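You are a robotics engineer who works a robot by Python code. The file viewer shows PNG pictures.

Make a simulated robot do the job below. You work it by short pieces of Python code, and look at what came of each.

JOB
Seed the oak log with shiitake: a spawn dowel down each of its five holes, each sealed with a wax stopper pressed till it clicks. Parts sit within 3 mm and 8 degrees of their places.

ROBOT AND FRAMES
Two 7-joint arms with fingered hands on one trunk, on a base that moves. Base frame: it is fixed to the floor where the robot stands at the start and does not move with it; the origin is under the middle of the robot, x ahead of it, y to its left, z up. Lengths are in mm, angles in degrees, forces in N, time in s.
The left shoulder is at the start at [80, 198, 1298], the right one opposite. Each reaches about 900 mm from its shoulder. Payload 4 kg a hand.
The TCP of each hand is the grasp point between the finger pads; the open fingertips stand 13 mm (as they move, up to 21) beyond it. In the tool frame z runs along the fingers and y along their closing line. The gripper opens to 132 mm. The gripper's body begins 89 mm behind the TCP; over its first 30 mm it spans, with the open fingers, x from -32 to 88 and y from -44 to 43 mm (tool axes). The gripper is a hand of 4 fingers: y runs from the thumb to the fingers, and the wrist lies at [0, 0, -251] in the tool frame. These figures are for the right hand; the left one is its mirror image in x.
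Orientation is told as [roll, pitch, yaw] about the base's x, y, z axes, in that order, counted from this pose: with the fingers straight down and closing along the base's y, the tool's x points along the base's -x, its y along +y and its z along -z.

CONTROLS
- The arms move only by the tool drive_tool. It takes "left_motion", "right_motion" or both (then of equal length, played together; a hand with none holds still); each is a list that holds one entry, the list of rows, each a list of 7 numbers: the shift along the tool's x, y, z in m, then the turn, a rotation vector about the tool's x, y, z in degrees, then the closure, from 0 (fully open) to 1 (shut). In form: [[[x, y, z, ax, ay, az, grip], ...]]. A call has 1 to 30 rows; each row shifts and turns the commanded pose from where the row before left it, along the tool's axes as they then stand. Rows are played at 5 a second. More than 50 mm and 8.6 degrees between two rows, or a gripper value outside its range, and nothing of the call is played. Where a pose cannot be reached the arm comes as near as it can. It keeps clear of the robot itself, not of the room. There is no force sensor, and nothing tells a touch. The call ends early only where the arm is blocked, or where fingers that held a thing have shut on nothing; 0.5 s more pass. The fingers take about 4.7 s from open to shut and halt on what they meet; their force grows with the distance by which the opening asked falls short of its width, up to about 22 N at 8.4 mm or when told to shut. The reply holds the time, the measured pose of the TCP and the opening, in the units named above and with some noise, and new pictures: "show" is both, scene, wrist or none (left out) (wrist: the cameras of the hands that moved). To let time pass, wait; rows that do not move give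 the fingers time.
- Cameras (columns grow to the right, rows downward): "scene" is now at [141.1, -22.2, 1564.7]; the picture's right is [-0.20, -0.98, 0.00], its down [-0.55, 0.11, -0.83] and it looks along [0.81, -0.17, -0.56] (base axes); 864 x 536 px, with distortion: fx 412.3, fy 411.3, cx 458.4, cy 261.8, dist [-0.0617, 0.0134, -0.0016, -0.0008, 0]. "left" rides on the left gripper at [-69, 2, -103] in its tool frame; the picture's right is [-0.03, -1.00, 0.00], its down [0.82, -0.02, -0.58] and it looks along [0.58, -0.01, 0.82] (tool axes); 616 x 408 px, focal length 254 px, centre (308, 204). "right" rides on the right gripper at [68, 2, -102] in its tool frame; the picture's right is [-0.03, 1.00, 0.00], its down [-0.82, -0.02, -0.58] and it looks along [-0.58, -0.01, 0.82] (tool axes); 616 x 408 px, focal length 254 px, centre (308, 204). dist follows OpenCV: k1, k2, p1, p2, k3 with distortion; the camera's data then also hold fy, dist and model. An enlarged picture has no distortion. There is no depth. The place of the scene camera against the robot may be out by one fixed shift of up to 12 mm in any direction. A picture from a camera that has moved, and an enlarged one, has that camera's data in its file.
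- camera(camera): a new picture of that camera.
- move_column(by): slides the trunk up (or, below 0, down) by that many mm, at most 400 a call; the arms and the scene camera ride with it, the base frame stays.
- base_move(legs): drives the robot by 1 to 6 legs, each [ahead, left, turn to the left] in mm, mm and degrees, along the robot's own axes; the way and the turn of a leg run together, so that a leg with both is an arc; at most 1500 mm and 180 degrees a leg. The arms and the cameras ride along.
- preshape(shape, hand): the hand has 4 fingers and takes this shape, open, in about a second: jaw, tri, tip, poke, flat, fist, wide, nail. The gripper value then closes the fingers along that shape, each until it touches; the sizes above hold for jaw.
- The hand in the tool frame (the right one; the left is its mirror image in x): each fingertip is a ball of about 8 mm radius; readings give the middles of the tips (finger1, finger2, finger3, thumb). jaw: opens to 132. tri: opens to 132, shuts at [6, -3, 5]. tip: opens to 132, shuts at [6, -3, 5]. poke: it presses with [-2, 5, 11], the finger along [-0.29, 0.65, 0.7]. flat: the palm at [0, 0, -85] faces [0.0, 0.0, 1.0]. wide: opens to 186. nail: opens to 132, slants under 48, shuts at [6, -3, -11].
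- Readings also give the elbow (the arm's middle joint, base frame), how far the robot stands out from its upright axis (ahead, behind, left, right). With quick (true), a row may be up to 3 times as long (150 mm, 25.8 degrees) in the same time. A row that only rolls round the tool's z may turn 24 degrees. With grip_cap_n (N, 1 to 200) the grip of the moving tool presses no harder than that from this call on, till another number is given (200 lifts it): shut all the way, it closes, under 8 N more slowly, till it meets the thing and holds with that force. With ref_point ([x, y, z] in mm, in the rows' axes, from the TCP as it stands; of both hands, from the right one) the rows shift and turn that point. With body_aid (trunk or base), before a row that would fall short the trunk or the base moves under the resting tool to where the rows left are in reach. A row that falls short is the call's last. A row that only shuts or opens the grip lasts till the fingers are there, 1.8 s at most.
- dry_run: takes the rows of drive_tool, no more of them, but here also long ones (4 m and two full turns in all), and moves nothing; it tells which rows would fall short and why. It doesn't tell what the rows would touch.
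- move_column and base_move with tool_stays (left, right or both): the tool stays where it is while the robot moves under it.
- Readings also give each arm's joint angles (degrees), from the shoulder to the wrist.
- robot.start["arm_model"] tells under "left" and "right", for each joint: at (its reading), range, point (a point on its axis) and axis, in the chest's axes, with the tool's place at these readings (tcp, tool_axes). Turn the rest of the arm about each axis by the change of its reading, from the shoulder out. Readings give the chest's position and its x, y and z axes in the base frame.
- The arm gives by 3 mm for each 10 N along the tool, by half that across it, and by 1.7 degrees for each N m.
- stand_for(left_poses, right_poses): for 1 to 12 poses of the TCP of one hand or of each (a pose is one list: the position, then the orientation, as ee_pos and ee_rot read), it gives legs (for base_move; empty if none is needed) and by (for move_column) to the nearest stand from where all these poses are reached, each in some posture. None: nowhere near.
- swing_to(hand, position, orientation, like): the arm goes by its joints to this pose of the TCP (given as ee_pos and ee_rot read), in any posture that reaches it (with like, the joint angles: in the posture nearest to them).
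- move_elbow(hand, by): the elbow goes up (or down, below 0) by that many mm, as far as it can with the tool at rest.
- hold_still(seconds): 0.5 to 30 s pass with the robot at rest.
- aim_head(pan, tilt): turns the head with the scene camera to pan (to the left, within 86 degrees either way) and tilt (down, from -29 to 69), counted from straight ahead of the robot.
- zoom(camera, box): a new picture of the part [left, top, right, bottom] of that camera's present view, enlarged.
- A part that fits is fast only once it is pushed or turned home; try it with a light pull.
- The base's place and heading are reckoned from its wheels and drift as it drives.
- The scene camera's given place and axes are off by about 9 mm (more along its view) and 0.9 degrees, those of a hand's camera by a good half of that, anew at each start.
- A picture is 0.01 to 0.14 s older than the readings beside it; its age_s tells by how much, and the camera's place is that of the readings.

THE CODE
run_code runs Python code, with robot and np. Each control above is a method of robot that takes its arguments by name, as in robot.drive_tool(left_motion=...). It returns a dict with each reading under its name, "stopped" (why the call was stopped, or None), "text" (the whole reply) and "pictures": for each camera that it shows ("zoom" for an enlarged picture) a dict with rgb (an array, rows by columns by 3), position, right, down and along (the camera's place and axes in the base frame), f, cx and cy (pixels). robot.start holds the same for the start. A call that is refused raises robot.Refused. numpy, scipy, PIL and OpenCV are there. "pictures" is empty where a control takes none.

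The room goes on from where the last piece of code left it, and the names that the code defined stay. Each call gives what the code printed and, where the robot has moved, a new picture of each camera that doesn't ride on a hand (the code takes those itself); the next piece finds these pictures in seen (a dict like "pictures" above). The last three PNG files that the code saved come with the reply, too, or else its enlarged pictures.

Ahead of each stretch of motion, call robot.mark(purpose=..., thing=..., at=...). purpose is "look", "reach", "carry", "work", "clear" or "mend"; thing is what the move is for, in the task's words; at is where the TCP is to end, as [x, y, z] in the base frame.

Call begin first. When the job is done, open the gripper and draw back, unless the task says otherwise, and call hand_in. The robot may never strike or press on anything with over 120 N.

Request:
begin()

```text
The code runs in /workdir/runs/start0.
t: 0.0
left_ee_pos: [594.5, 226.3, 986.4]
left_ee_rot: [-0.1, 0.0, -0.1]
left_gripper_width: 131.7
left_shape: jaw
left_fingertips: [[-18.8, 74.5, 6.2], [17.9, 73.5, 5.3], [18.1, -73.9, 4.4], [-18.2, -74.2, 5.3]]
left_joint angles: [3.2, 17.7, 59.2, 39.7, 69.0, -158.3, 155.8]
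left_elbow: [301.3, 210.7, 1134.8]
right_ee_pos: [481.7, -221.3, 986.6]
right_ee_rot: [0.1, 0.0, -0.1]
right_gripper_width: 131.9
right_shape: jaw
right_fingertips: [[17.2, 73.7, 5.9], [-18.1, 73.9, 4.2], [-18.7, -73.6, 5.1], [17.9, -74.3, 5.6]]
right_joint angles: [3.5, -20.4, 93.8, 44.8, 105.8, 163.9, 12.3]
right_elbow: [195.7, -202.9, 1126.6]
trunk travel left (down, up): [-707.0, 133.0]
robot x, y, heading: [-2.4, 1.1, 0.1]
stands out: [689.0, 275.0, 310.0, 304.0]
chest position: [3.0, 0.7, 1297.5]
chest axes: [[1.0, 0.0, -0.0026], [0.0, 1.0, 0.0], [0.0026, 0.0, 1.0]]
head pan, tilt: [-11.7, 33.7]
at 0 s; pictures: scene
```

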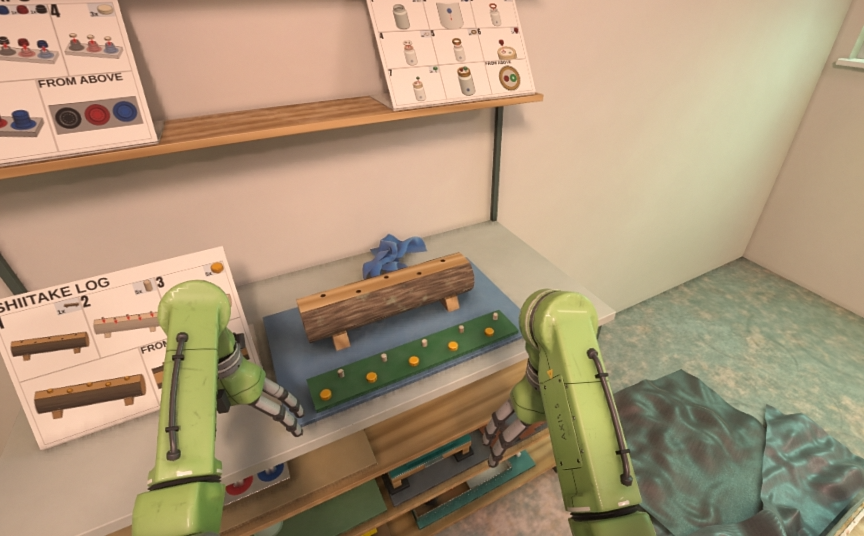

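```python
print(robot.start.keys())
print(robot.start['arm_model'])
a=robot.zoom(camera='scene',box=[280,220,540,420])
b=robot.zoom(camera='scene',box=[0,240,260,460])
print(a['text'])
for k,v in a['pictures']['zoom'].items():
    print(k, v if k!='rgb' else v.shape)
for k,v in robot.start['pictures']['scene'].items():
    print(k, v if k!='rgb' else v.shape)
```

```text
dict_keys(['stopped', 'text', 't', 'left_ee_pos', 'left_ee_rot', 'left_gripper_width', 'left_shape', 'left_fingertips', 'left_joint angles', 'left_elbow', 'right_ee_pos', 'right_ee_rot', 'right_gripper_width', 'right_shape', 'right_fingertips', 'right_joint angles', 'right_elbow', 'trunk travel left (down, up)', 'robot x, y, heading', 'stands out', 'chest position', 'chest axes', 'head pan, tilt', 'pictures', 'arm_model'])
{'left': {'at': [3.21, 17.67, 59.23, 39.74, 69.0, -158.29, 155.79], 'range': [[-107.0, 107.0], [-66.0, 124.0], [-26.0, 95.0], [2.0, 147.0], [-164.0, 164.0], [-164.0, 164.0], [-172.0, 172.0]], 'point': [[76.4, 197.5, 100.4], [76.7, 197.5, 0.3], [128.0, 200.4, -159.5], [299.4, 210.0, -162.1], [402.7, 215.8, -150.2], [587.6, 226.2, -56.7], [587.9, 226.2, -126.7]], 'axis': [[-0.0026, 0.0, 1.0], [0.056, -0.9984, 0.0001], [0.056, -0.9984, 0.0001], [0.056, -0.9984, 0.0001], [-0.8913, -0.0501, -0.4507], [-0.7922, -0.3551, 0.4963], [-0.0047, -0.0004, 1.0]], 'slides': [False, False, False, False, False, False, False], 'tcp': [588.8, 226.3, -308.1], 'tool_axes': [[-1.0, 0.0002, -0.0047], [0.0002, 1.0, 0.0004], [0.0047, 0.0004, -1.0]]}, 'right': {'at': [3.47, -20.36, 93.79, 44.75, 105.78, 163.94, 12.3], 'range': [[-107.0, 107.0], [-66.0, 124.0], [-26.0, 95.0], [2.0, 147.0], [-164.0, 164.0], [-164.0, 164.0], [-172.0, 172.0]], 'point': [[76.4, -197.5, 100.4], [76.7, -197.5, 0.3], [18.8, -194.0, -157.3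], [189.7, -204.4, -170.2], [292.6, -210.6, -155.6], [474.9, -221.7, -57.1], [475.2, -221.7, -127.1]], 'axis': [[0.0026, 0.0, -1.0], [-0.0606, -0.9982, -0.0002], [-0.0606, -0.9982, -0.0002], [-0.0606, -0.9982, -0.0002], [0.8786, -0.0534, 0.4746], [0.8484, 0.1845, -0.4961], [0.0048, 0.0003, -1.0]], 'slides': [False, False, False, False, False, False, False], 'tcp': [476.1, -221.6, -308.4], 'tool_axes': [[-1.0, 0.0002, -0.0048], [0.0002, 1.0, 0.0003], [0.0048, 0.0003, -1.0]]}}
2.63 times; it has an f, cx and cy of its own
position [ 141.1  -22.2 1564.7]
right [-2.032e-01 -9.791e-01  5.000e-04]
down [-0.5451  0.1127 -0.8308]
along [ 0.8134 -0.1691 -0.5566]
f 1084.6
cx 562.5
cy 110.9
age_s 0.053
rgb (538, 864, 3)
position [ 141.1  -22.2 1564.7]
right [-2.032e-01 -9.791e-01  5.000e-04]
down [-0.5451  0.1127 -0.8308]
along [ 0.8134 -0.1691 -0.5566]
f 412.3
cx 458.4
cy 261.8
fy 411.3
dist [-0.0617  0.0134 -0.0016 -0.0008  0.    ]
model radial
age_s 0.053
rgb (536, 864, 3)
at 0 s; pictures: 002_zoom.png, 003_zoom.png
```

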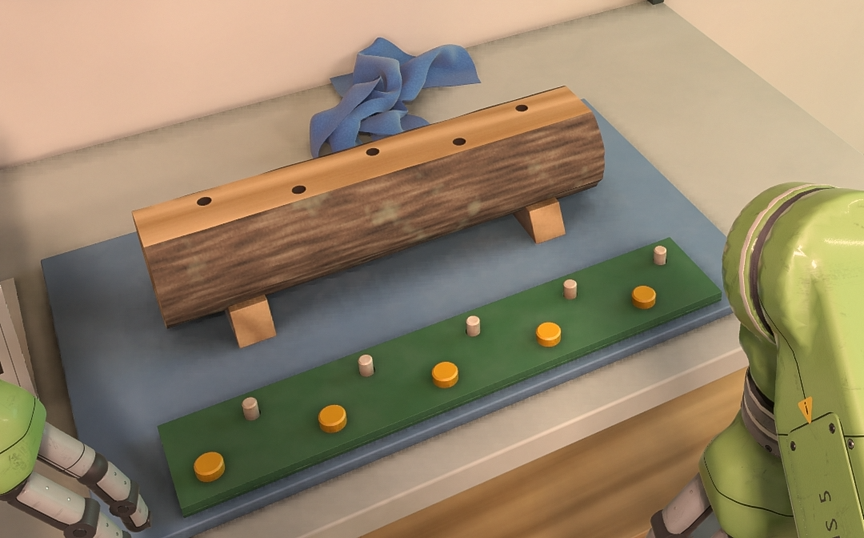

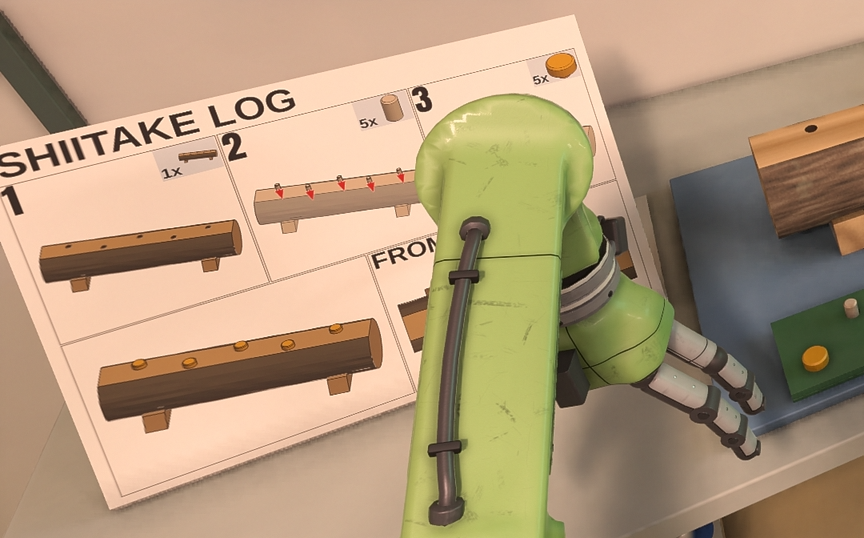

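```python
from PIL import Image
import cv2
def sv(p,name):
    Image.fromarray(p['rgb']).save(name)
def info(p):
    print({k:(np.round(v,4).tolist() if k not in('rgb','model') else None) for k,v in p.items()})
L0=robot.camera(camera='left')['pictures']['left']; R0=robot.camera(camera='right')['pictures']['right']
sv(L0,'L0.png'); sv(R0,'R0.png'); info(L0); info(R0)
z=robot.zoom(camera='scene',box=[300,335,444,425])['pictures']['zoom']; sv(z,'z.png'); info(z)
```

```text
{'position': [664.2, 225.6, 1088.4], 'right': [0.0251, -0.9997, -0.0], 'down': [-0.8161, -0.0205, 0.5775], 'along': [-0.5774, -0.0145, -0.8164], 'f': 253.8, 'cx': 308.0, 'cy': 204.0, 'age_s': 0.036, 'rgb': None}
{'position': [413.1, -220.2, 1089.1], 'right': [0.0252, 0.9997, 0.0005], 'down': [0.8173, -0.0209, 0.5759], 'along': [0.5757, -0.014, -0.8175], 'f': 253.8, 'cx': 308.0, 'cy': 204.0, 'age_s': 0.035, 'rgb': None}
{'position': [141.1, -22.2, 1564.7], 'right': [-0.2032, -0.9791, 0.0005], 'down': [-0.5451, 0.1127, -0.8308], 'along': [0.8134, -0.1691, -0.5566], 'f': 2373.5, 'cx': 937.7, 'cy': -423.8, 'age_s': 0.053, 'rgb': None}
at 0 s; pictures: L0.png, R0.png, z.png
```

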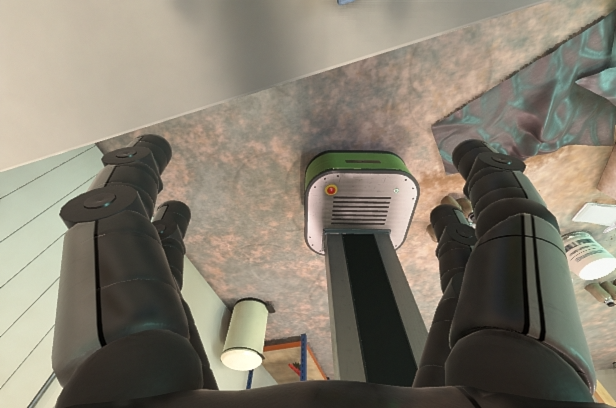

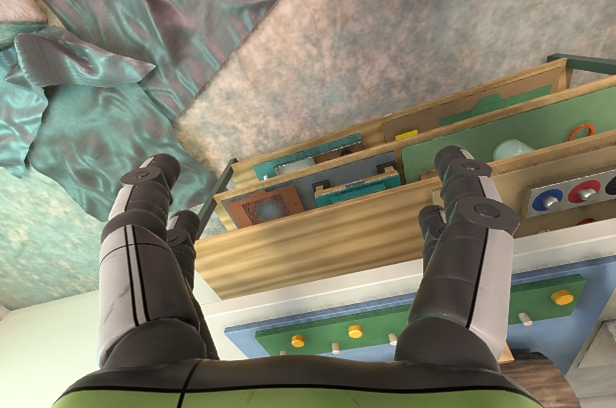

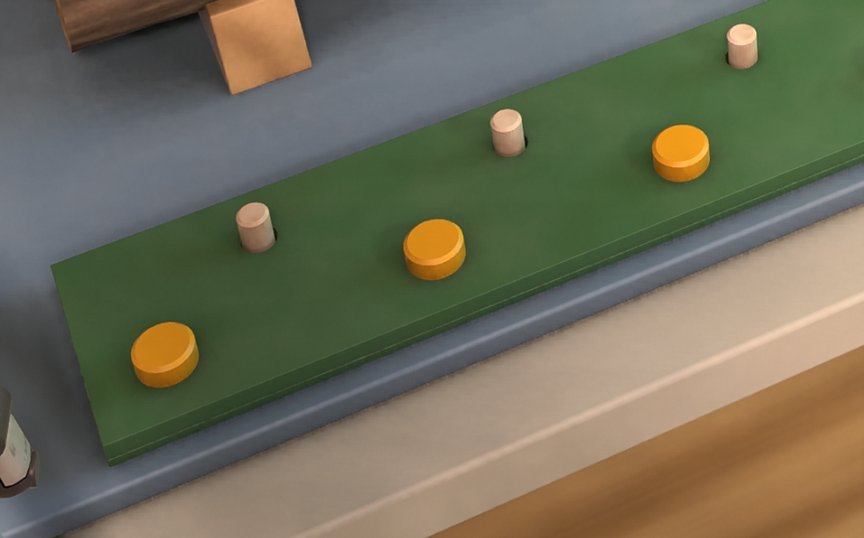

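```python
def zoom(cam,box,name=None):
    p=robot.zoom(camera=cam,box=[int(b) for b in box])['pictures']['zoom']
    if name: sv(p,name)
    return p
zs1=zoom('scene',[120,245,240,320],'a.png')
zs2=zoom('scene',[20,350,164,440],'b.png')
zs3=zoom('scene',[400,290,544,380],'c.png')
```

```text
at 0 s; pictures: a.png, b.png, c.png
```

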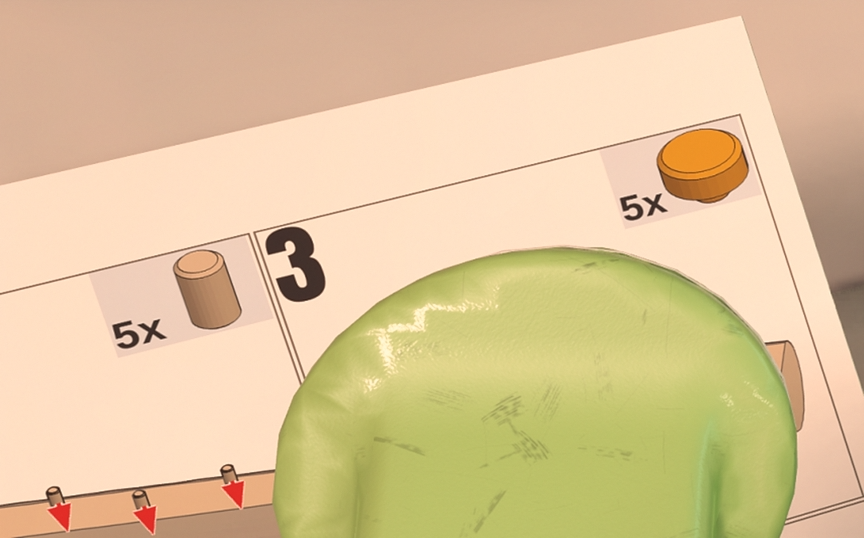

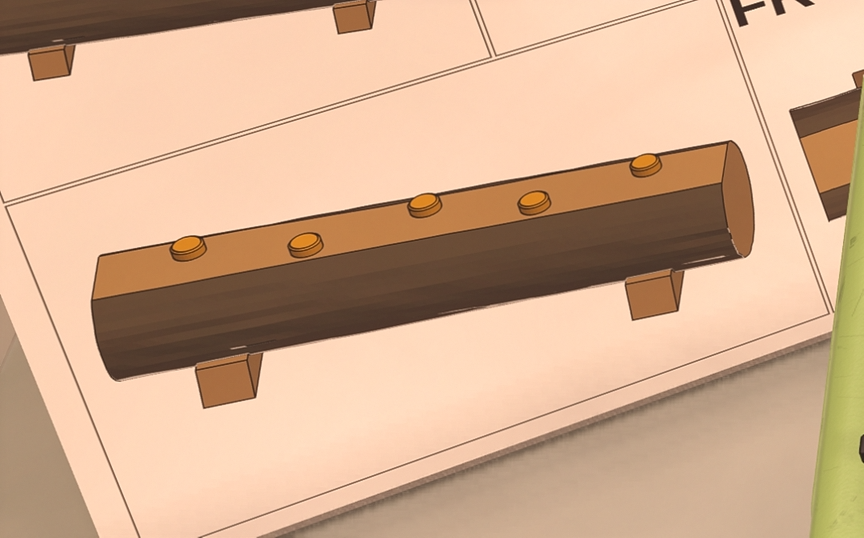

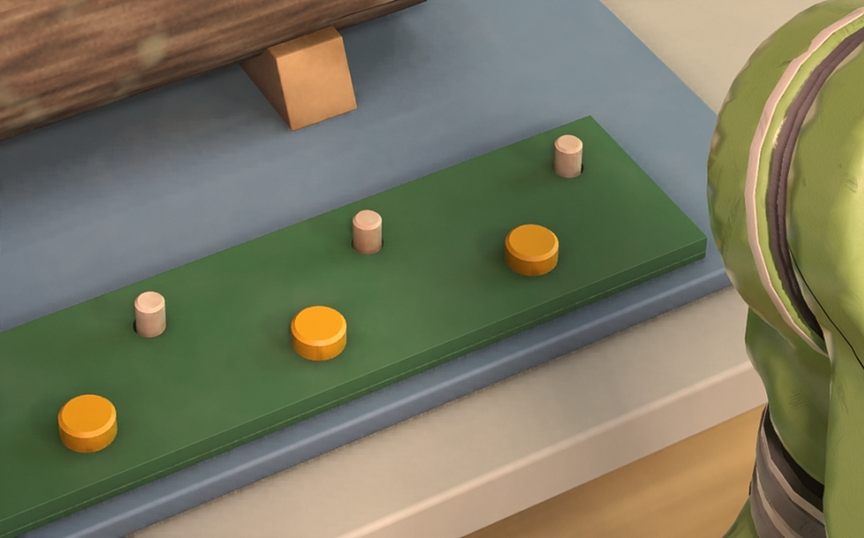

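```python
zr1=zoom('right',[260,290,410,390],'a.png')
zr2=zoom('right',[480,260,616,350],'b.png')
zs4=zoom('scene',[290,235,490,360],'c.png')
for p in (zr1,zr2,zs4): info(p); print(p['rgb'].shape)
```

```text
{'position': [413.1, -220.2, 1089.1], 'right': [0.0252, 0.9997, 0.0005], 'down': [0.8173, -0.0209, 0.5759], 'along': [0.5757, -0.014, -0.8175], 'f': 1035.7, 'cx': 197.8, 'cy': -350.9, 'age_s': 0.035, 'rgb': None}
(408, 616, 3)
{'position': [413.1, -220.2, 1089.1], 'right': [0.0252, 0.9997, 0.0005], 'down': [0.8173, -0.0209, 0.5759], 'along': [0.5757, -0.014, -0.8175], 'f': 1149.8, 'cx': -779.1, 'cy': -253.5, 'age_s': 0.035, 'rgb': None}
(408, 616, 3)
{'position': [141.1, -22.2, 1564.7], 'right': [-0.2032, -0.9791, 0.0005], 'down': [-0.5451, 0.1127, -0.8308], 'along': [0.8134, -0.1691, -0.5566], 'f': 1746.0, 'cx': 726.0, 'cy': 114.2, 'age_s': 0.053, 'rgb': None}
(538, 864, 3)
at 0 s; pictures: a.png, b.png, c.png
```

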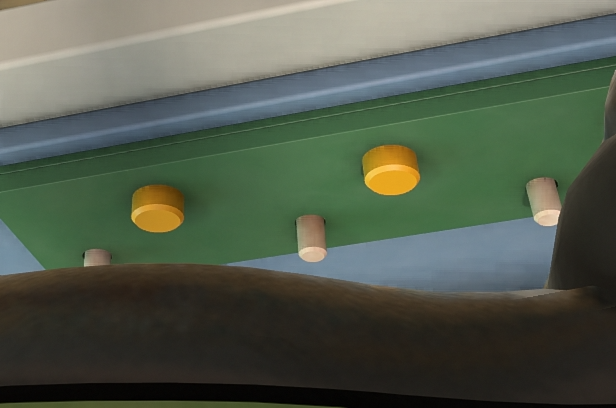

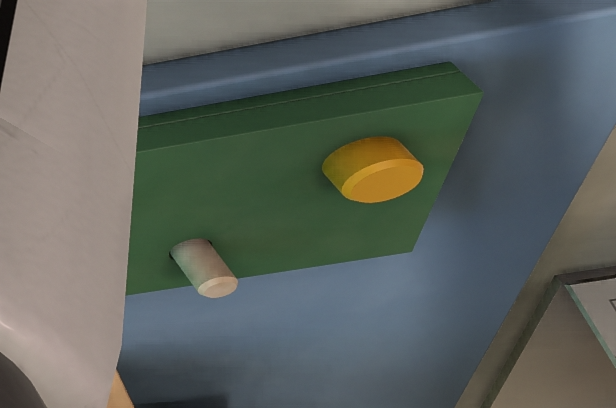

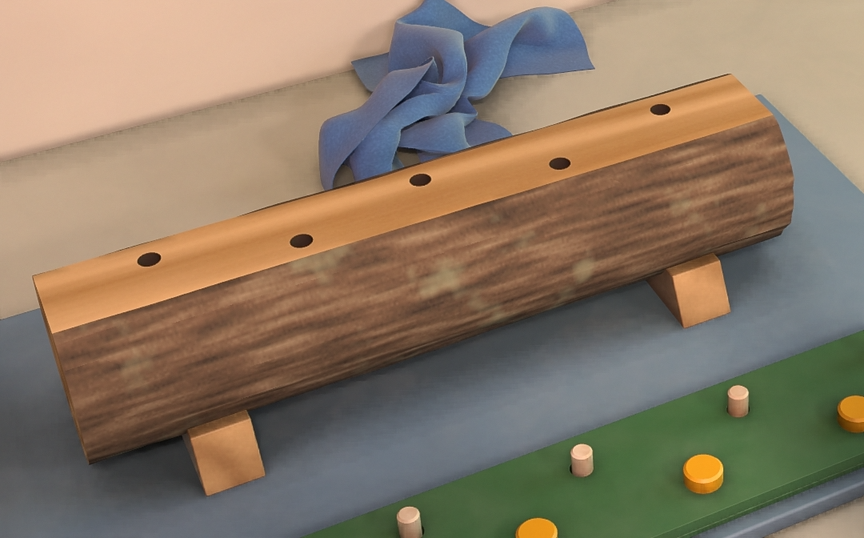

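```python
def ray(p,u,v):
    if 'dist' in p and p.get('dist') is not None:
        K=np.array([[p['f'],0,p['cx']],[0,p.get('fy',p['f']),p['cy']],[0,0,1.]])
        x,y=cv2.undistortPoints(np.array([[[u,v]]],float),K,np.array(p['dist'],float))[0,0]
    else:
        x,y=(u-p['cx'])/p['f'],(v-p['cy'])/p['f']
    d=np.array(p['along'])+x*np.array(p['right'])+y*np.array(p['down'])
    return np.array(p['position'],float),d/np.linalg.norm(d)
def tri(rays):
    A=np.zeros((3,3));b=np.zeros(3)
    for o,d in rays:
        M=np.eye(3)-np.outer(d,d);A+=M;b+=M@o
    X=np.linalg.solve(A,b)
    return X,[float(np.linalg.norm(np.cross(X-o,d))) for o,d in rays]
def onz(p,u,v,z):
    o,d=ray(p,u,v);return o+d*(z-o[2])/d[2]
def proj(p,X):
    q=np.array(X,float)-np.array(p['position'])
    x,y,w=q@np.array(p['right']),q@np.array(p['down']),q@np.array(p['along'])
    x/=w;y/=w
    if p.get('dist') is not None:
        k1,k2,p1,p2,k3=p['dist'];r2=x*x+y*y;s=1+k1*r2+k2*r2*r2+k3*r2**3
        x,y=x*s+2*p1*x*y+p2*(r2+2*x*x),y*s+p1*(r2+2*y*y)+2*p2*x*y
    return np.array([p['cx']+p['f']*x,p['cy']+p.get('fy',p['f'])*y])
np.set_printoptions(precision=2,suppress=True,linewidth=150)
for n,a,b in [('S1',(z,164.5,347),(zr2,382,181)),('D1',(z,253,213),(zr2,217,287)),('D3',(zs3,149.5,301),(zr1,546,218)),('S4',(zs3,319,326),(zr1,391,180)),('D4',(zs3,367,219),(zr1,313,255)),('S5',(zs3,532,243),(zr1,157,217))]:
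    print(n,*tri([ray(*a),ray(*b)]))
```

```text
S1 [733.82 132.78 873.44] [4.202227631563006, 4.202227631563278]
D1 [784.8  102.83 878.45] [3.9850631150536246, 3.985063115053772]
D3 [838.72 -88.71 879.46] [4.204677250824401, 4.204677250824429]
S4 [ 813.49 -152.17  877.01] [3.928277688177476, 3.9282776881776056]
D4 [ 861.7  -181.45  883.1 ] [3.1748652126409858, 3.1748652126409374]
S5 [ 837.12 -244.67  879.64] [2.780167668958343, 2.7801676689583026]
at 0 s; pictures: none, as the robot has not moved
```

```python
S0=robot.start['pictures']['scene']
for n,a in [('S1',(z,164.5,347)),('S2',(z,434,241)),('S3',(z,681,145.5)),('S4',(zs3,319,326)),('S5',(zs3,532,243))]: print(n,onz(*a,876))
for n,a in [('D1',(z,253,213)),('D2',(z,506,119.5)),('D3',(z,742,34)),('D4',(zs3,367,219)),('D5',(zs3,568,143))]: print(n,onz(*a,880))
s1=onz(z,164.5,347,876); s5=onz(zs3,532,243,876)
e=(s1-s5)/np.linalg.norm(s1-s5); nrm=np.array([e[1],-e[0],0]); print(e,nrm,np.degrees(np.arctan2(nrm[1],nrm[0])))
B=lambda X: np.array([X@nrm,X@e,X[2]])
w=[onz(zs4,*q,853) for q in [(206,495),(264,477),(685,327),(731,312)]]
print('wedges',[B(x) for x in w], np.mean([B(x) for x in w],0))
for zt in (930,945,960,975,990):
    c=[B(onz(zs4,*q,zt)) for q in [(34,275),(51,333),(731,74),(772,115)]]
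    print(zt,c,np.mean(c,0))
    print('   holes',[B(onz(zs4,*q,zt))[:2] for q in [(148.5,259.5),(301,240.5),(420,179.5),(559.5,163.5),(660,109.5)]])
print('bench edge',B(onz(S0,300,441,848)),B(onz(S0,615,313,848)))
print('sheet bottom',B(onz(S0,42,449,848)),B(onz(S0,155,410,848)))
print('cloth',[onz(S0,*q,0) for q in [(612,392),(680,370),(765,405),(640,500),(660,535),(860,480)]])
print('shelf foot',[B(onz(S0,*q,0)) for q in [(555,470),(430,530)]])
```

```text
S1 [726.49 133.16 876.  ]
S2 [755.15  39.09 876.  ]
S3 [783.07 -55.16 876.  ]
S4 [ 810.92 -149.02  876.  ]
S5 [ 839.09 -242.99  876.  ]
D1 [778.49 103.9  880.  ]
D2 [806.29   9.68 880.  ]
D3 [833.56 -85.84 880.  ]
D4 [ 862.39 -179.2   880.  ]
D5 [ 891.02 -272.88  880.  ]
[-0.29  0.96  0.  ] [0.96 0.29 0.  ] 16.66520974703092
wedges [array([ 867.08, -134.67,  853.  ]), array([ 865.28, -166.7 ,  853.  ]), array([ 866.83, -432.14,  853.  ]), array([ 865.84, -464.05,  853.  ])] [ 866.26 -299.39  853.  ]
930 [array([1004.78,  -84.05,  930.  ]), array([948.14, -82.91, 930.  ]), array([1003.45, -538.66,  930.  ]), array([ 947.  , -538.43,  930.  ])] [ 975.84 -311.01  930.  ]
   holes [array([ 987.94, -145.19]), array([ 963.35, -228.44]), array([ 988.1, -311.4]), array([ 962.79, -394.24]), array([ 987.5, -477. ])]
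945 [array([984.08, -83.52, 945.  ]), array([928.77, -82.41, 945.  ]), array([ 982.78, -527.39,  945.  ]), array([ 927.67, -527.17,  945.  ])] [ 955.83 -305.12  945.  ]
   holes [array([ 967.64, -143.22]), array([ 943.63, -224.5 ]), array([ 967.8, -305.5]), array([ 943.08, -386.39]), array([ 967.21, -467.19])]
960 [array([963.38, -82.99, 960.  ]), array([909.41, -81.91, 960.  ]), array([ 962.11, -516.12,  960.  ]), array([ 908.33, -515.9 ,  960.  ])] [ 935.81 -299.23  960.  ]
   holes [array([ 947.34, -141.25]), array([ 923.91, -220.56]), array([ 947.49, -299.6 ]), array([ 923.37, -378.53]), array([ 946.91, -457.38])]
975 [array([942.68, -82.47, 975.  ]), array([890.05, -81.41, 975.  ]), array([ 941.44, -504.85,  975.  ]), array([ 888.99, -504.63,  975.  ])] [ 915.79 -293.34  975.  ]
   holes [array([ 927.03, -139.27]), array([ 904.18, -216.62]), array([ 927.18, -293.7 ]), array([ 903.66, -370.67]), array([ 926.62, -447.56])]
990 [array([921.98, -81.94, 990.  ]), array([870.68, -80.91, 990.  ]), array([ 920.77, -493.57,  990.  ]), array([ 869.66, -493.37,  990.  ])] [ 895.77 -287.45  990.  ]
   holes [array([ 906.73, -137.3 ]), array([ 884.46, -212.68]), array([ 906.87, -287.8 ]), array([ 883.95, -362.81]), array([ 906.33, -437.75])]
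bench edge [669.17  -9.61 848.  ] [ 656.01 -820.32  848.  ]
sheet bottom [876.33 443.09 848.  ] [879.28 248.49 848.  ]
cloth [array([1206.01, -978.66,    0.  ]), array([ 1252.52, -1380.6 ,     0.  ]), array([  974.46, -1639.36,     0.  ]), array([ 724.92, -835.13,    0.  ]), array([ 598.45, -838.22,    0.  ]), array([  584.45, -1732.85,     0.  ])]
shelf foot [array([ 705.27, -806.06,    0.  ]), array([ 740.28, -280.67,    0.  ])]
at 0 s; pictures: none, as the robot has not moved
```

```python
from scipy.spatial.transform import Rotation as Rot
print('cloth edge',[onz(R0,*q,0) for q in [(170,125),(215,185),(275,0),(220,70)]], [onz(L0,*q,0) for q in [(432,122),(445,173)]])
print('base',[onz(L0,*q,200) for q in [(355,152),(305,200),(415,195)]])
RB=np.diag([-1.,1,-1])
def Rm(rpy): return Rot.from_euler('xyz',rpy,degrees=True).as_matrix()@RB
for i in range(3):
    r=robot.camera(camera='left'); print({k:v for k,v in r.items() if k not in('pictures',)} if i==0 else (r.get('left_ee_pos'),r.get('left_ee_rot')),r['pictures']['left']['position'])
def rows_from(p0,R0_,poses):
    rows=[];p=np.array(p0,float);R=R0_
    for (q,Q,g) in poses:
        d=R.T@(np.array(q)-p)/1000; rv=Rot.from_matrix(R.T@Q).as_rotvec(degrees=True)
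        rows.append([float(x) for x in (*d,*rv,g)]);p=np.array(q,float);R=Q
    return rows
st=robot.start
for n0,e0 in [(320,-490)]:
  for dy in (-15,0,10):
    pts=[]
    for (n_,e_,z_) in [(776,-124,990),(776,-124,870),(776,-124,1000),(947,-141,1000),(947,-141,960),(947,-457,1000),(947,-457,960),(776,-517,1000),(776,-517,870),(734,-473,870),(734,-473,1000),(734,-277,1000),(734,-277,870),(734,-81,870)]:
        x,y=n_-n0,e_-e0; yaw=np.degrees(np.arctan2(y-198,x-80))+dy
        pts.append(([x,y,z_],Rm([0,0,yaw]),0))
    r=robot.dry_run(left_motion=[rows_from(st['left_ee_pos'],Rm(st['left_ee_rot']),pts)])
    print(n0,e0,dy,r['text'])
```

```text
cloth edge [array([ 749.1 , -822.15,    0.  ]), array([1052.39, -699.41,    0.  ]), array([ 341.22, -328.38,    0.  ]), array([ 544.61, -559.62,   -0.  ])] [array([ 337.06, -312.97,    0.  ]), array([  94.6 , -451.33,    0.  ])]
base [array([278.75,  39.86, 200.  ]), array([ 56.33, 223.06, 200.  ]), array([  93.21, -236.43,  200.  ])]
{'stopped': None, 'text': 'taken', 'taken': ''} [ 664.2  225.6 1088.4]
(None, None) [ 664.2  225.6 1088.4]
(None, None) [ 664.2  225.6 1088.4]
320 -490 -15 left hand would fall short: row 11, 12 (row 11: joint 3, 6 at its end (1 is at the shoulder); short by 22.0 mm and 0.0 degrees; another posture of the arm reaches the last pose; with body_aid the robot looks for a place from which the rows are in reach)
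left fingertips at the last pose, as now bent (base frame): [[407.0, 485.0, 866.0], [373.0, 474.0, 866.0], [417.0, 333.0, 866.0], [451.0, 344.0, 866.0]]
320 -490 0 left hand would fall short: row 11, 12 (row 11: joint 3, 6 at its end (1 is at the shoulder); short by 22.0 mm and 0.0 degrees; another posture of the arm reaches the last pose; with body_aid the robot looks for a place from which the rows are in reach)
left fingertips at the last pose, as now bent (base frame): [[388.0, 481.0, 866.0], [357.0, 462.0, 866.0], [436.0, 337.0, 866.0], [467.0, 356.0, 866.0]]
320 -490 10 left hand would fall short: row 11, 12, 13 (row 11: joint 3, 6, 7 at its end (1 is at the shoulder); short by 24.0 mm and 0.0 degrees; another posture of the arm reaches the last pose; with body_aid the robot looks for a place from which the rows are in reach)
left fingertips at the last pose, as now bent (base frame): [[375.0, 476.0, 866.0], [349.0, 451.0, 866.0], [449.0, 342.0, 866.0], [475.0, 366.0, 866.0]]
at 0 s; pictures: scene
```

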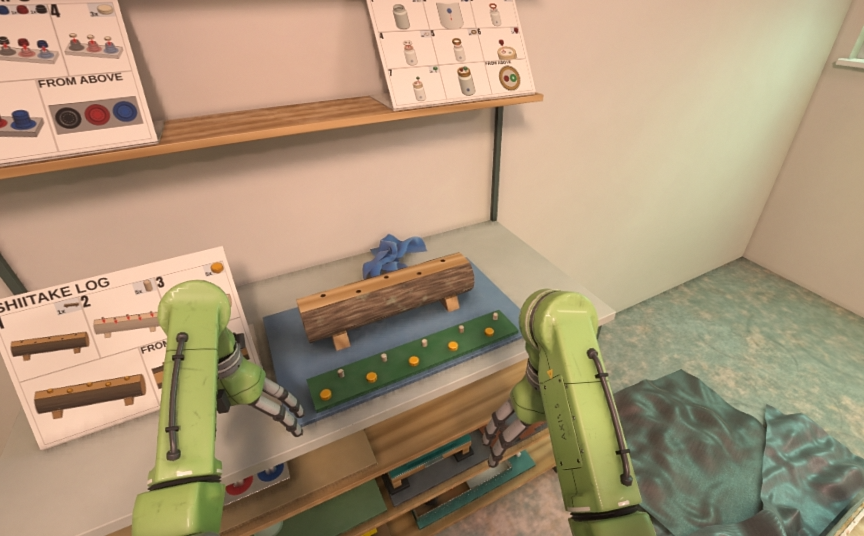

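```python
br=B(onz(b['pictures']['zoom'],110,510,848)) if isinstance(b,dict) else None
# sheet: left and right edges are lines of constant e
def one(p,u,v,ev):
    o,d=ray(p,u,v); return o+d*(ev-o@e)/(d@e)
bl=B(onz(S0,42,449,848)); print('bl',bl,'left edge pt',B(one(S0,0,352,bl[1])))
for ev in (-30,0,30,60): print(ev,B(one(S0,222,247,ev)),B(one(S0,254,345,ev)))
for n0,e0 in [(270,-110),(290,-110),(310,-110)]:
  for yaw in (140,):
    pts=[([482,-200,990],Rm([0,0,70]),0)]
    for (n_,e_,z_) in [(776,-124,940),(776,-124,870),(776,-124,920),(860,-141,1000),(947,-141,1000),(947,-141,955),(947,-457,1000),(947,-457,955),(776,-517,930),(776,-517,870),(776,-320,930),(734,-473,870),(734,-473,920),(734,-277,920),(734,-277,870),(734,-81,870)]:
        x,y=n_-n0,e_-e0
        pts.append(([x,y,z_],Rm([0,0,yaw]),0))
    r=robot.dry_run(right_motion=[rows_from(st['right_ee_pos'],Rm(st['right_ee_rot']),pts)])
    print(n0,e0,yaw,r['text'])
```

```text
bl [876.33 443.09 848.  ] left edge pt [ 969.66  443.09 1026.72]
-30 [ 427.92  -30.   1411.1 ] [ 397.46  -30.   1339.67]
0 [ 710.71   -0.   1265.88] [ 651.44    0.   1126.92]
30 [ 993.5    30.   1120.66] [905.43  30.   914.17]
60 [1276.29   60.    975.44] [1159.42   60.    701.42]
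270 -110 140 every row is in reach
right fingertips at the last pose, as now bent (base frame): [[428.0, -40.0, 866.0], [401.0, -17.0, 865.0], [496.0, 97.0, 865.0], [523.0, 74.0, 865.0]]
290 -110 140 every row is in reach
right fingertips at the last pose, as now bent (base frame): [[408.0, -40.0, 866.0], [381.0, -17.0, 865.0], [476.0, 97.0, 865.0], [503.0, 74.0, 865.0]]
310 -110 140 every row is in reach
right fingertips at the last pose, as now bent (base frame): [[388.0, -40.0, 866.0], [361.0, -17.0, 865.0], [456.0, 97.0, 865.0], [483.0, 74.0, 865.0]]
at 0 s; pictures: scene
```

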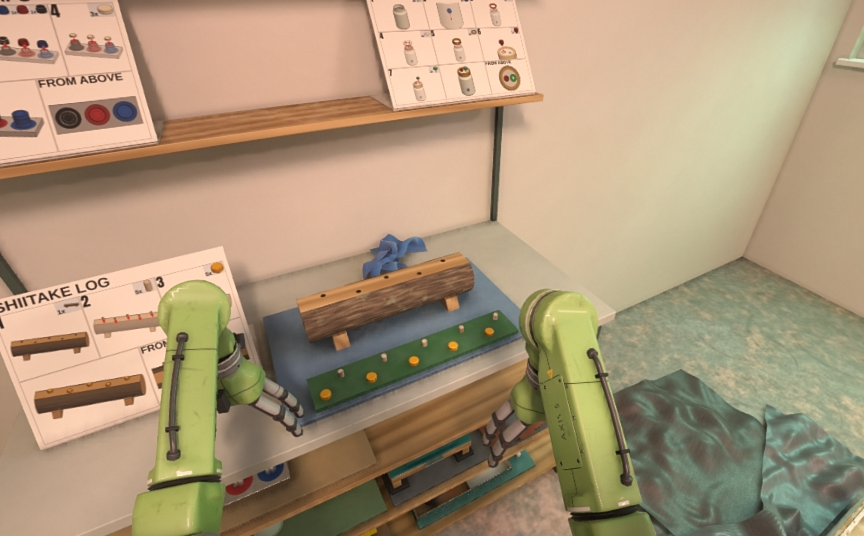

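```python
from scipy.spatial.transform import Slerp
def lin(p0,Ra,p1,Rb,n,g0,g1=None,ease=True):
    g1=g0 if g1 is None else g1
    s=Slerp([0,1],Rot.from_matrix([Ra,Rb])); out=[]
    for i in range(1,n+1):
        t=i/n; u=(0.5*t+0.5*(3*t*t-2*t**3)) if ease else t
        out.append((np.array(p0)*(1-u)+np.array(p1)*u,s([min(u,1)]).as_matrix()[0],g0+(g1-g0)*t))
    return out
pl=np.array(st['left_ee_pos']);Rl=Rm(st['left_ee_rot'])
rows=rows_from(pl,Rl,lin(pl,Rl,[480,330,986],Rm([0,0,10]),5,0))
print(robot.dry_run(left_motion=[rows])['text'])
robot.mark(purpose='clear',thing='left hand, kept away from the instruction sheet',at=[480,330,986])
r=robot.drive_tool(left_motion=[rows]); print(r['stopped'],r['left_ee_pos'])
robot.mark(purpose='reach',thing='spawn dowels in the rack',at=[832,-86,986])
r=robot.base_move(legs=[[304,-58,16.7]]); print(r['text'])
Sa=r['pictures']['scene']
r=robot.aim_head(pan=-18,tilt=52); print(r['text'])
Sb=r['pictures']['scene']
H0=robot.camera(camera='right')['pictures']['right']; sv(H0,'a.png')
```

```text
every row is in reach
left fingertips at the last pose, as now bent (base frame): [[483.0, 406.0, 982.0], [447.0, 400.0, 982.0], [473.0, 254.0, 982.0], [509.0, 260.0, 982.0]]
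None [481.4, 330.5, 986.2]
t: 4.2
left_ee_pos: [674.5, 441.5, 985.3]
left_ee_rot: [0.0, -0.1, 26.8]
left_gripper_width: 131.7
left_shape: jaw
left_fingertips: [[-18.8, 74.5, 6.2], [17.9, 73.5, 5.3], [18.1, -73.9, 4.4], [-18.2, -74.2, 5.3]]
left_joint angles: [18.4, -12.8, 88.0, 42.9, 73.9, -163.5, 155.7]
left_elbow: [442.5, 277.6, 1125.7]
right_ee_pos: [831.7, -87.3, 988.6]
right_ee_rot: [0.1, 0.0, 16.6]
right_gripper_width: 131.9
right_shape: jaw
right_fingertips: [[17.2, 73.7, 5.9], [-18.1, 73.9, 4.2], [-18.7, -73.6, 5.1], [17.9, -74.3, 5.6]]
right_joint angles: [3.5, -20.4, 93.9, 44.6, 105.7, 164.0, 12.2]
right_elbow: [552.3, -151.8, 1125.3]
trunk travel left (down, up): [-707.0, 133.0]
robot x, y, heading: [308.3, -13.9, 16.9]
stands out: [574.0, 275.0, 417.0, 304.0]
chest position: [308.7, -11.6, 1297.8]
chest axes: [[0.9584, 0.2854, -0.0002], [-0.2854, 0.9584, -0.0004], [0.0001, 0.0004, 1.0]]
head pan, tilt: [-11.7, 33.7]
t: 5.4
left_ee_pos: [678.4, 441.9, 985.6]
left_ee_rot: [0.0, -0.1, 26.6]
left_gripper_width: 131.7
left_shape: jaw
left_fingertips: [[-18.8, 74.5, 6.2], [17.9, 73.5, 5.3], [18.1, -73.9, 4.4], [-18.2, -74.2, 5.3]]
left_joint angles: [18.3, -12.6, 87.8, 42.9, 73.8, -163.5, 155.7]
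left_elbow: [440.9, 280.5, 1126.1]
right_ee_pos: [833.8, -87.0, 985.8]
right_ee_rot: [0.0, 0.1, 16.6]
right_gripper_width: 131.9
right_shape: jaw
right_fingertips: [[17.2, 73.7, 5.9], [-18.1, 73.9, 4.2], [-18.7, -73.6, 5.1], [17.9, -74.3, 5.6]]
right_joint angles: [3.5, -20.2, 93.7, 44.6, 105.8, 163.9, 12.3]
right_elbow: [553.7, -153.3, 1126.2]
trunk travel left (down, up): [-707.0, 133.0]
robot x, y, heading: [308.5, -13.8, 16.9]
stands out: [577.0, 275.0, 417.0, 304.0]
chest position: [312.7, -10.5, 1297.5]
chest axes: [[0.9584, 0.2854, -0.002], [-0.2854, 0.9584, -0.0003], [0.0018, 0.0008, 1.0]]
head pan, tilt: [-18.1, 51.9]
at 5 s; pictures: scene, a.png
```

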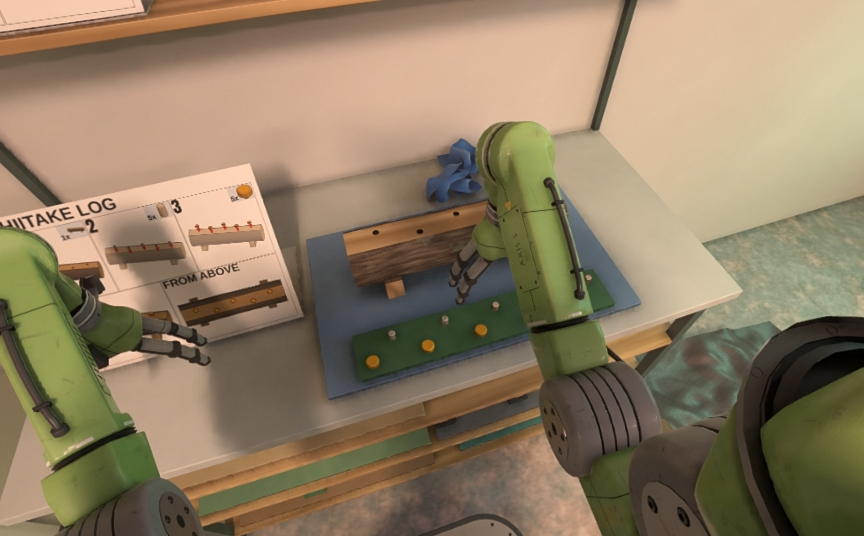

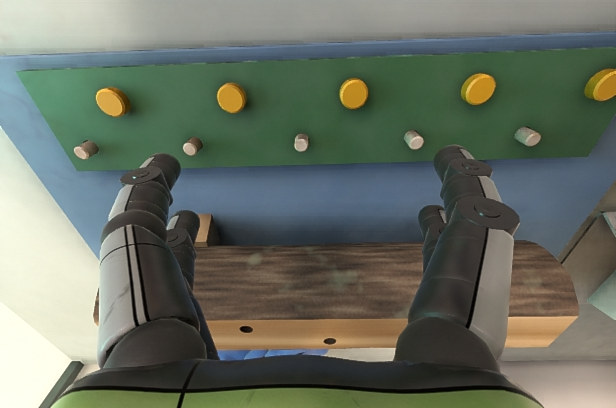

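```python
st=r
zoom('scene',[160,170,310,330],'a.png')
def zat(cam,uv,mag=6):
    W,H=(864,536) if cam=='scene' else (616,408)
    w,h=int(round(W/mag)),int(round(H/mag))
    l=int(np.clip(round(uv[0]-w/2),0,W-w));t=int(np.clip(round(uv[1]-h/2),0,H-h))
    return zoom(cam,[l,t,l+w,t+h])
OBS=[]
for n,uv in dict(S5=(112,102),S4=(231,97),S3=(354,94),S2=(478,89),D5=(85,150),D4=(192,146),D3=(302,142),D2=(413,140),D1=(527,136),H4=(246,329),H3=(330,341)).items():
    p=zat('right',uv); OBS.append(dict(n=n,cam='right',view=0,p=p,uv=proj(p,onz(H0,*uv,880))))
for n,uv in dict(S1=(373,361),S2=(428,345),S3=(481,330),D1=(392,334),D2=(445,320),D3=(496,306),H1=(376,232),H2=(404,231),H3=(423,219),H4x=(456,213)).items():
    pass
info(Sb)
p=zoom('scene',[335,190,505,295],'b.png')
def sheet(ims,name,cols=4,size=None):
    h=max(i.shape[0] for i in ims);w=max(i.shape[1] for i in ims)
    rows=(len(ims)+cols-1)//cols;S=np.zeros((rows*h,cols*w,3),np.uint8)
    for k,i in enumerate(ims): S[k//cols*h:k//cols*h+i.shape[0],k%cols*w:k%cols*w+i.shape[1]]=i
    if size: S=cv2.resize(S,None,fx=size,fy=size,interpolation=cv2.INTER_AREA)
    Image.fromarray(S).save(name)
sheet([o['p']['rgb'] for o in OBS],'c.png',4,0.6)
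```

```text
{'position': [431.7, -4.2, 1532.7], 'right': [-0.0264, -0.9997, 0.0009], 'down': [-0.788, 0.0203, -0.6153], 'along': [0.6151, -0.0169, -0.7883], 'f': 412.3, 'cx': 458.4, 'cy': 261.8, 'fy': 411.3, 'dist': [-0.0617, 0.0134, -0.0016, -0.0008, 0.0], 'model': None, 'age_s': 0.046, 'rgb': None}
at 5 s; pictures: a.png, b.png, c.png
```

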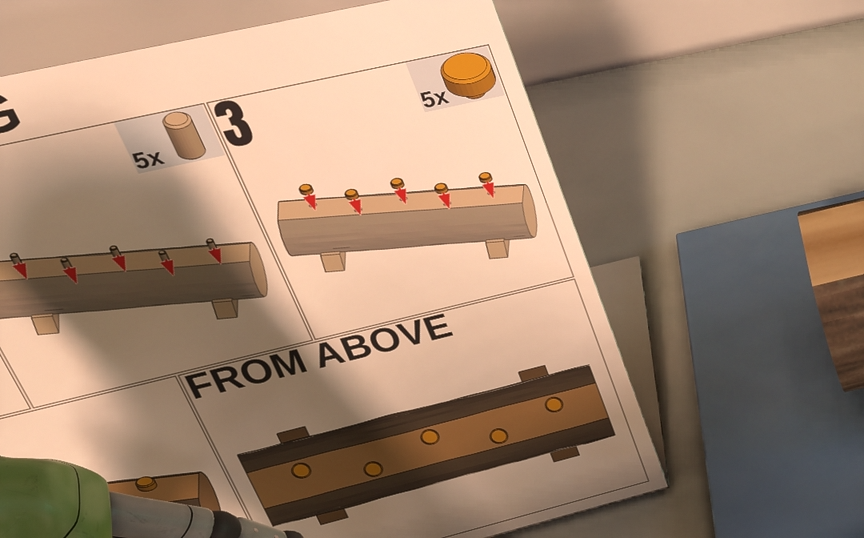

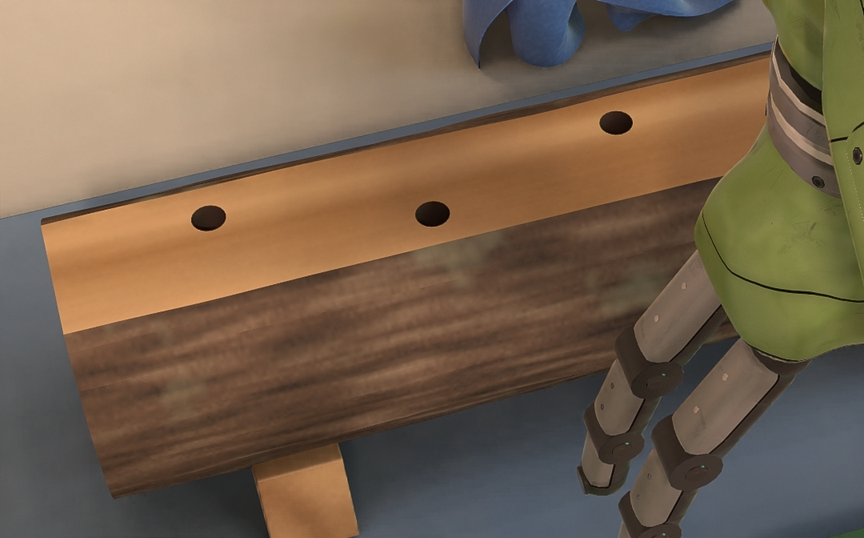

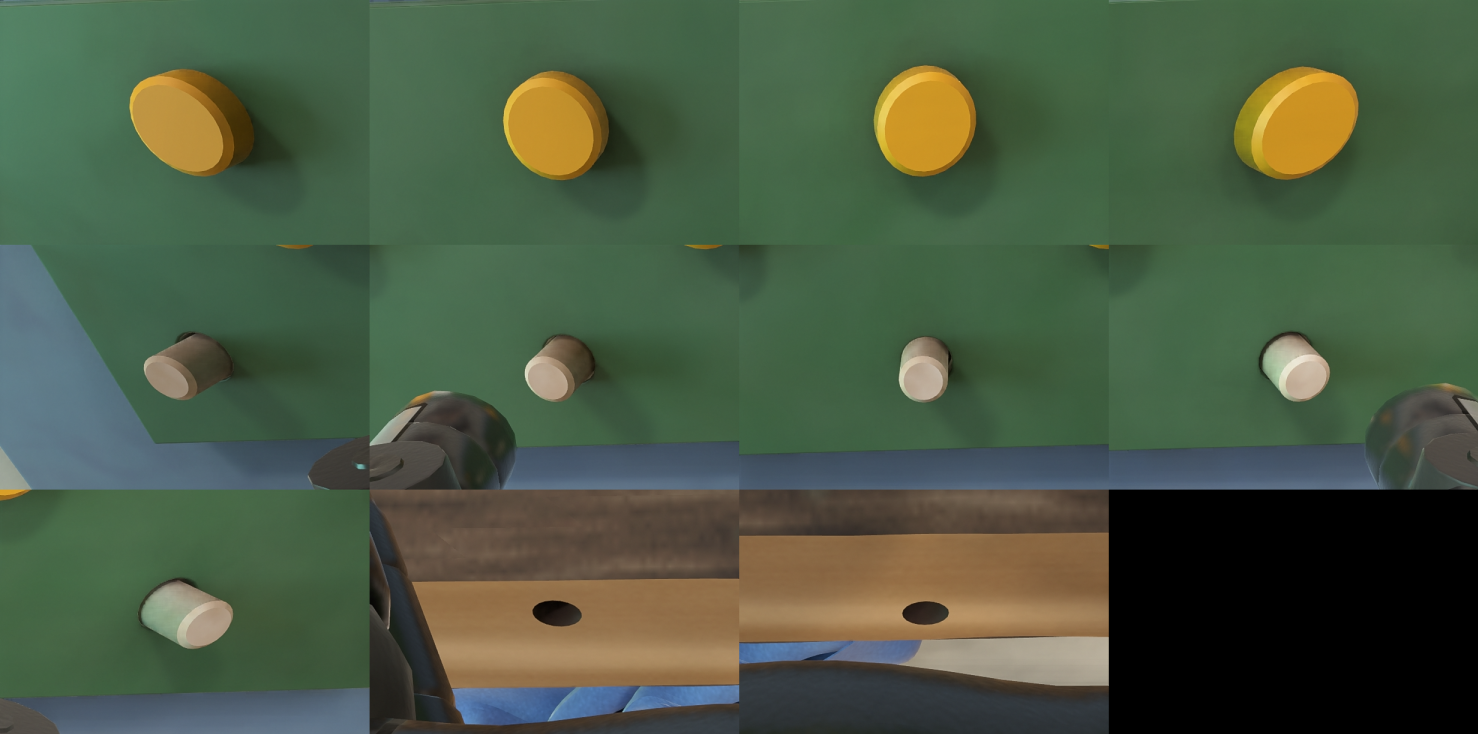

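```python
from scipy.optimize import least_squares
from scipy import ndimage as ndi
import pickle,os
def seg(p,kind,uv):
    im=cv2.GaussianBlur(p['rgb'].astype(np.float32),(0,0),0.8);R,G,Bc=im[...,0],im[...,1],im[...,2]
    if kind=='S': m=(R>G*0.98)&(R-Bc>0.55*R)&(R>45)
    elif kind=='D': m=(R>G*0.86)&(R>48)&(R>Bc*0.95)
    else:
        u,v=int(uv[0]),int(uv[1]); win=R[max(v-90,0):v+90,max(u-90,0):u+90]
        m=R<0.62*np.percentile(win,60)
    m=ndi.binary_opening(m,iterations=2); lab,k=ndi.label(m)
    if k==0: return None
    best=None
    for i in range(1,k+1):
        mm=lab==i
        if mm.sum()<200: continue
        c=np.array(ndi.center_of_mass(mm))[::-1]; d=np.linalg.norm(c-uv)
        if best is None or d<best[0]: best=(d,mm)
    if best is None: return None
    mm=ndi.binary_fill_holes(best[1]).astype(np.uint8)
    c=max(cv2.findContours(mm,cv2.RETR_EXTERNAL,cv2.CHAIN_APPROX_NONE)[0],key=len)[:,0].astype(float)
    cs=np.stack([ndi.gaussian_filter1d(c[:,i],3,mode='wrap') for i in (0,1)],1)
    t=np.roll(cs,-2,0)-np.roll(cs,2,0); t/=np.linalg.norm(t,axis=1)[:,None]+1e-9; nn=np.stack([t[:,1],-t[:,0]],1)
    idx=np.linspace(0,len(c)-1,60).astype(int)
    return snap(p,cs[idx],nn[idx],2.5)[0]
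def snap(p,pts,nn,w):
    im=cv2.GaussianBlur(p['rgb'].astype(np.float32),(0,0),0.8)
    s=np.arange(-w-1,w+1.01,0.25)
    X=(pts[:,None,:]+s[None,:,None]*nn[:,None,:]).astype(np.float32)
    prof=cv2.remap(im,X[...,0],X[...,1],cv2.INTER_LINEAR,borderMode=cv2.BORDER_REPLICATE)
    g=np.linalg.norm(prof[:,8:]-prof[:,:-8],axis=2); j=g.argmax(1)
    return pts+s[4:-4][j][:,None]*nn, g.max(1)
def ctr(p,full,uv):
    o,d=ray(full,*uv); return proj(p,o+300*d)
for o,uv in zip(OBS,[(112,102),(231,97),(354,94),(478,89),(85,150),(192,146),(302,142),(413,140),(527,136),(246,329),(330,341)]): o['uv']=ctr(o['p'],H0,uv)
for n,uv in dict(S1=(373,361),S2=(428,345),S3=(481,330),D1=(392,334),D2=(445,320),D3=(496,306),H1=(376,232),H2=(420,231),H3=(456,213)).items():
    p=zat('scene',uv); OBS.append(dict(n=n,cam='scene',view=0,p=p,uv=ctr(p,Sb,uv)))
for o in OBS: o['pts']=seg(o['p'],o['n'][0],o['uv'])
def crop(o,extra=None,half=None):
    im=o['p']['rgb'];c=o['pts'].mean(0) if o['pts'] is not None else o['uv']
    h=half or int(max(40,np.abs(o['pts']-c).max()*1.4))
    k=300/(2*h);M=np.array([[k,0,150-k*c[0]],[0,k,150-k*c[1]]])
    out=cv2.warpAffine(im,M,(300,300),flags=cv2.INTER_CUBIC)
    for q in o['pts']: cv2.circle(out,tuple(np.round((q*k+M[:,2])).astype(int).tolist()),1,(255,0,255),-1)
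    cv2.putText(out,o['n']+' '+o['cam'][0]+str(o['view']),(4,16),0,0.5,(255,255,255),1)
    return out
sheet([crop(o) for o in OBS],'c.png',5)
```

```text
at 5 s; pictures: c.png
```

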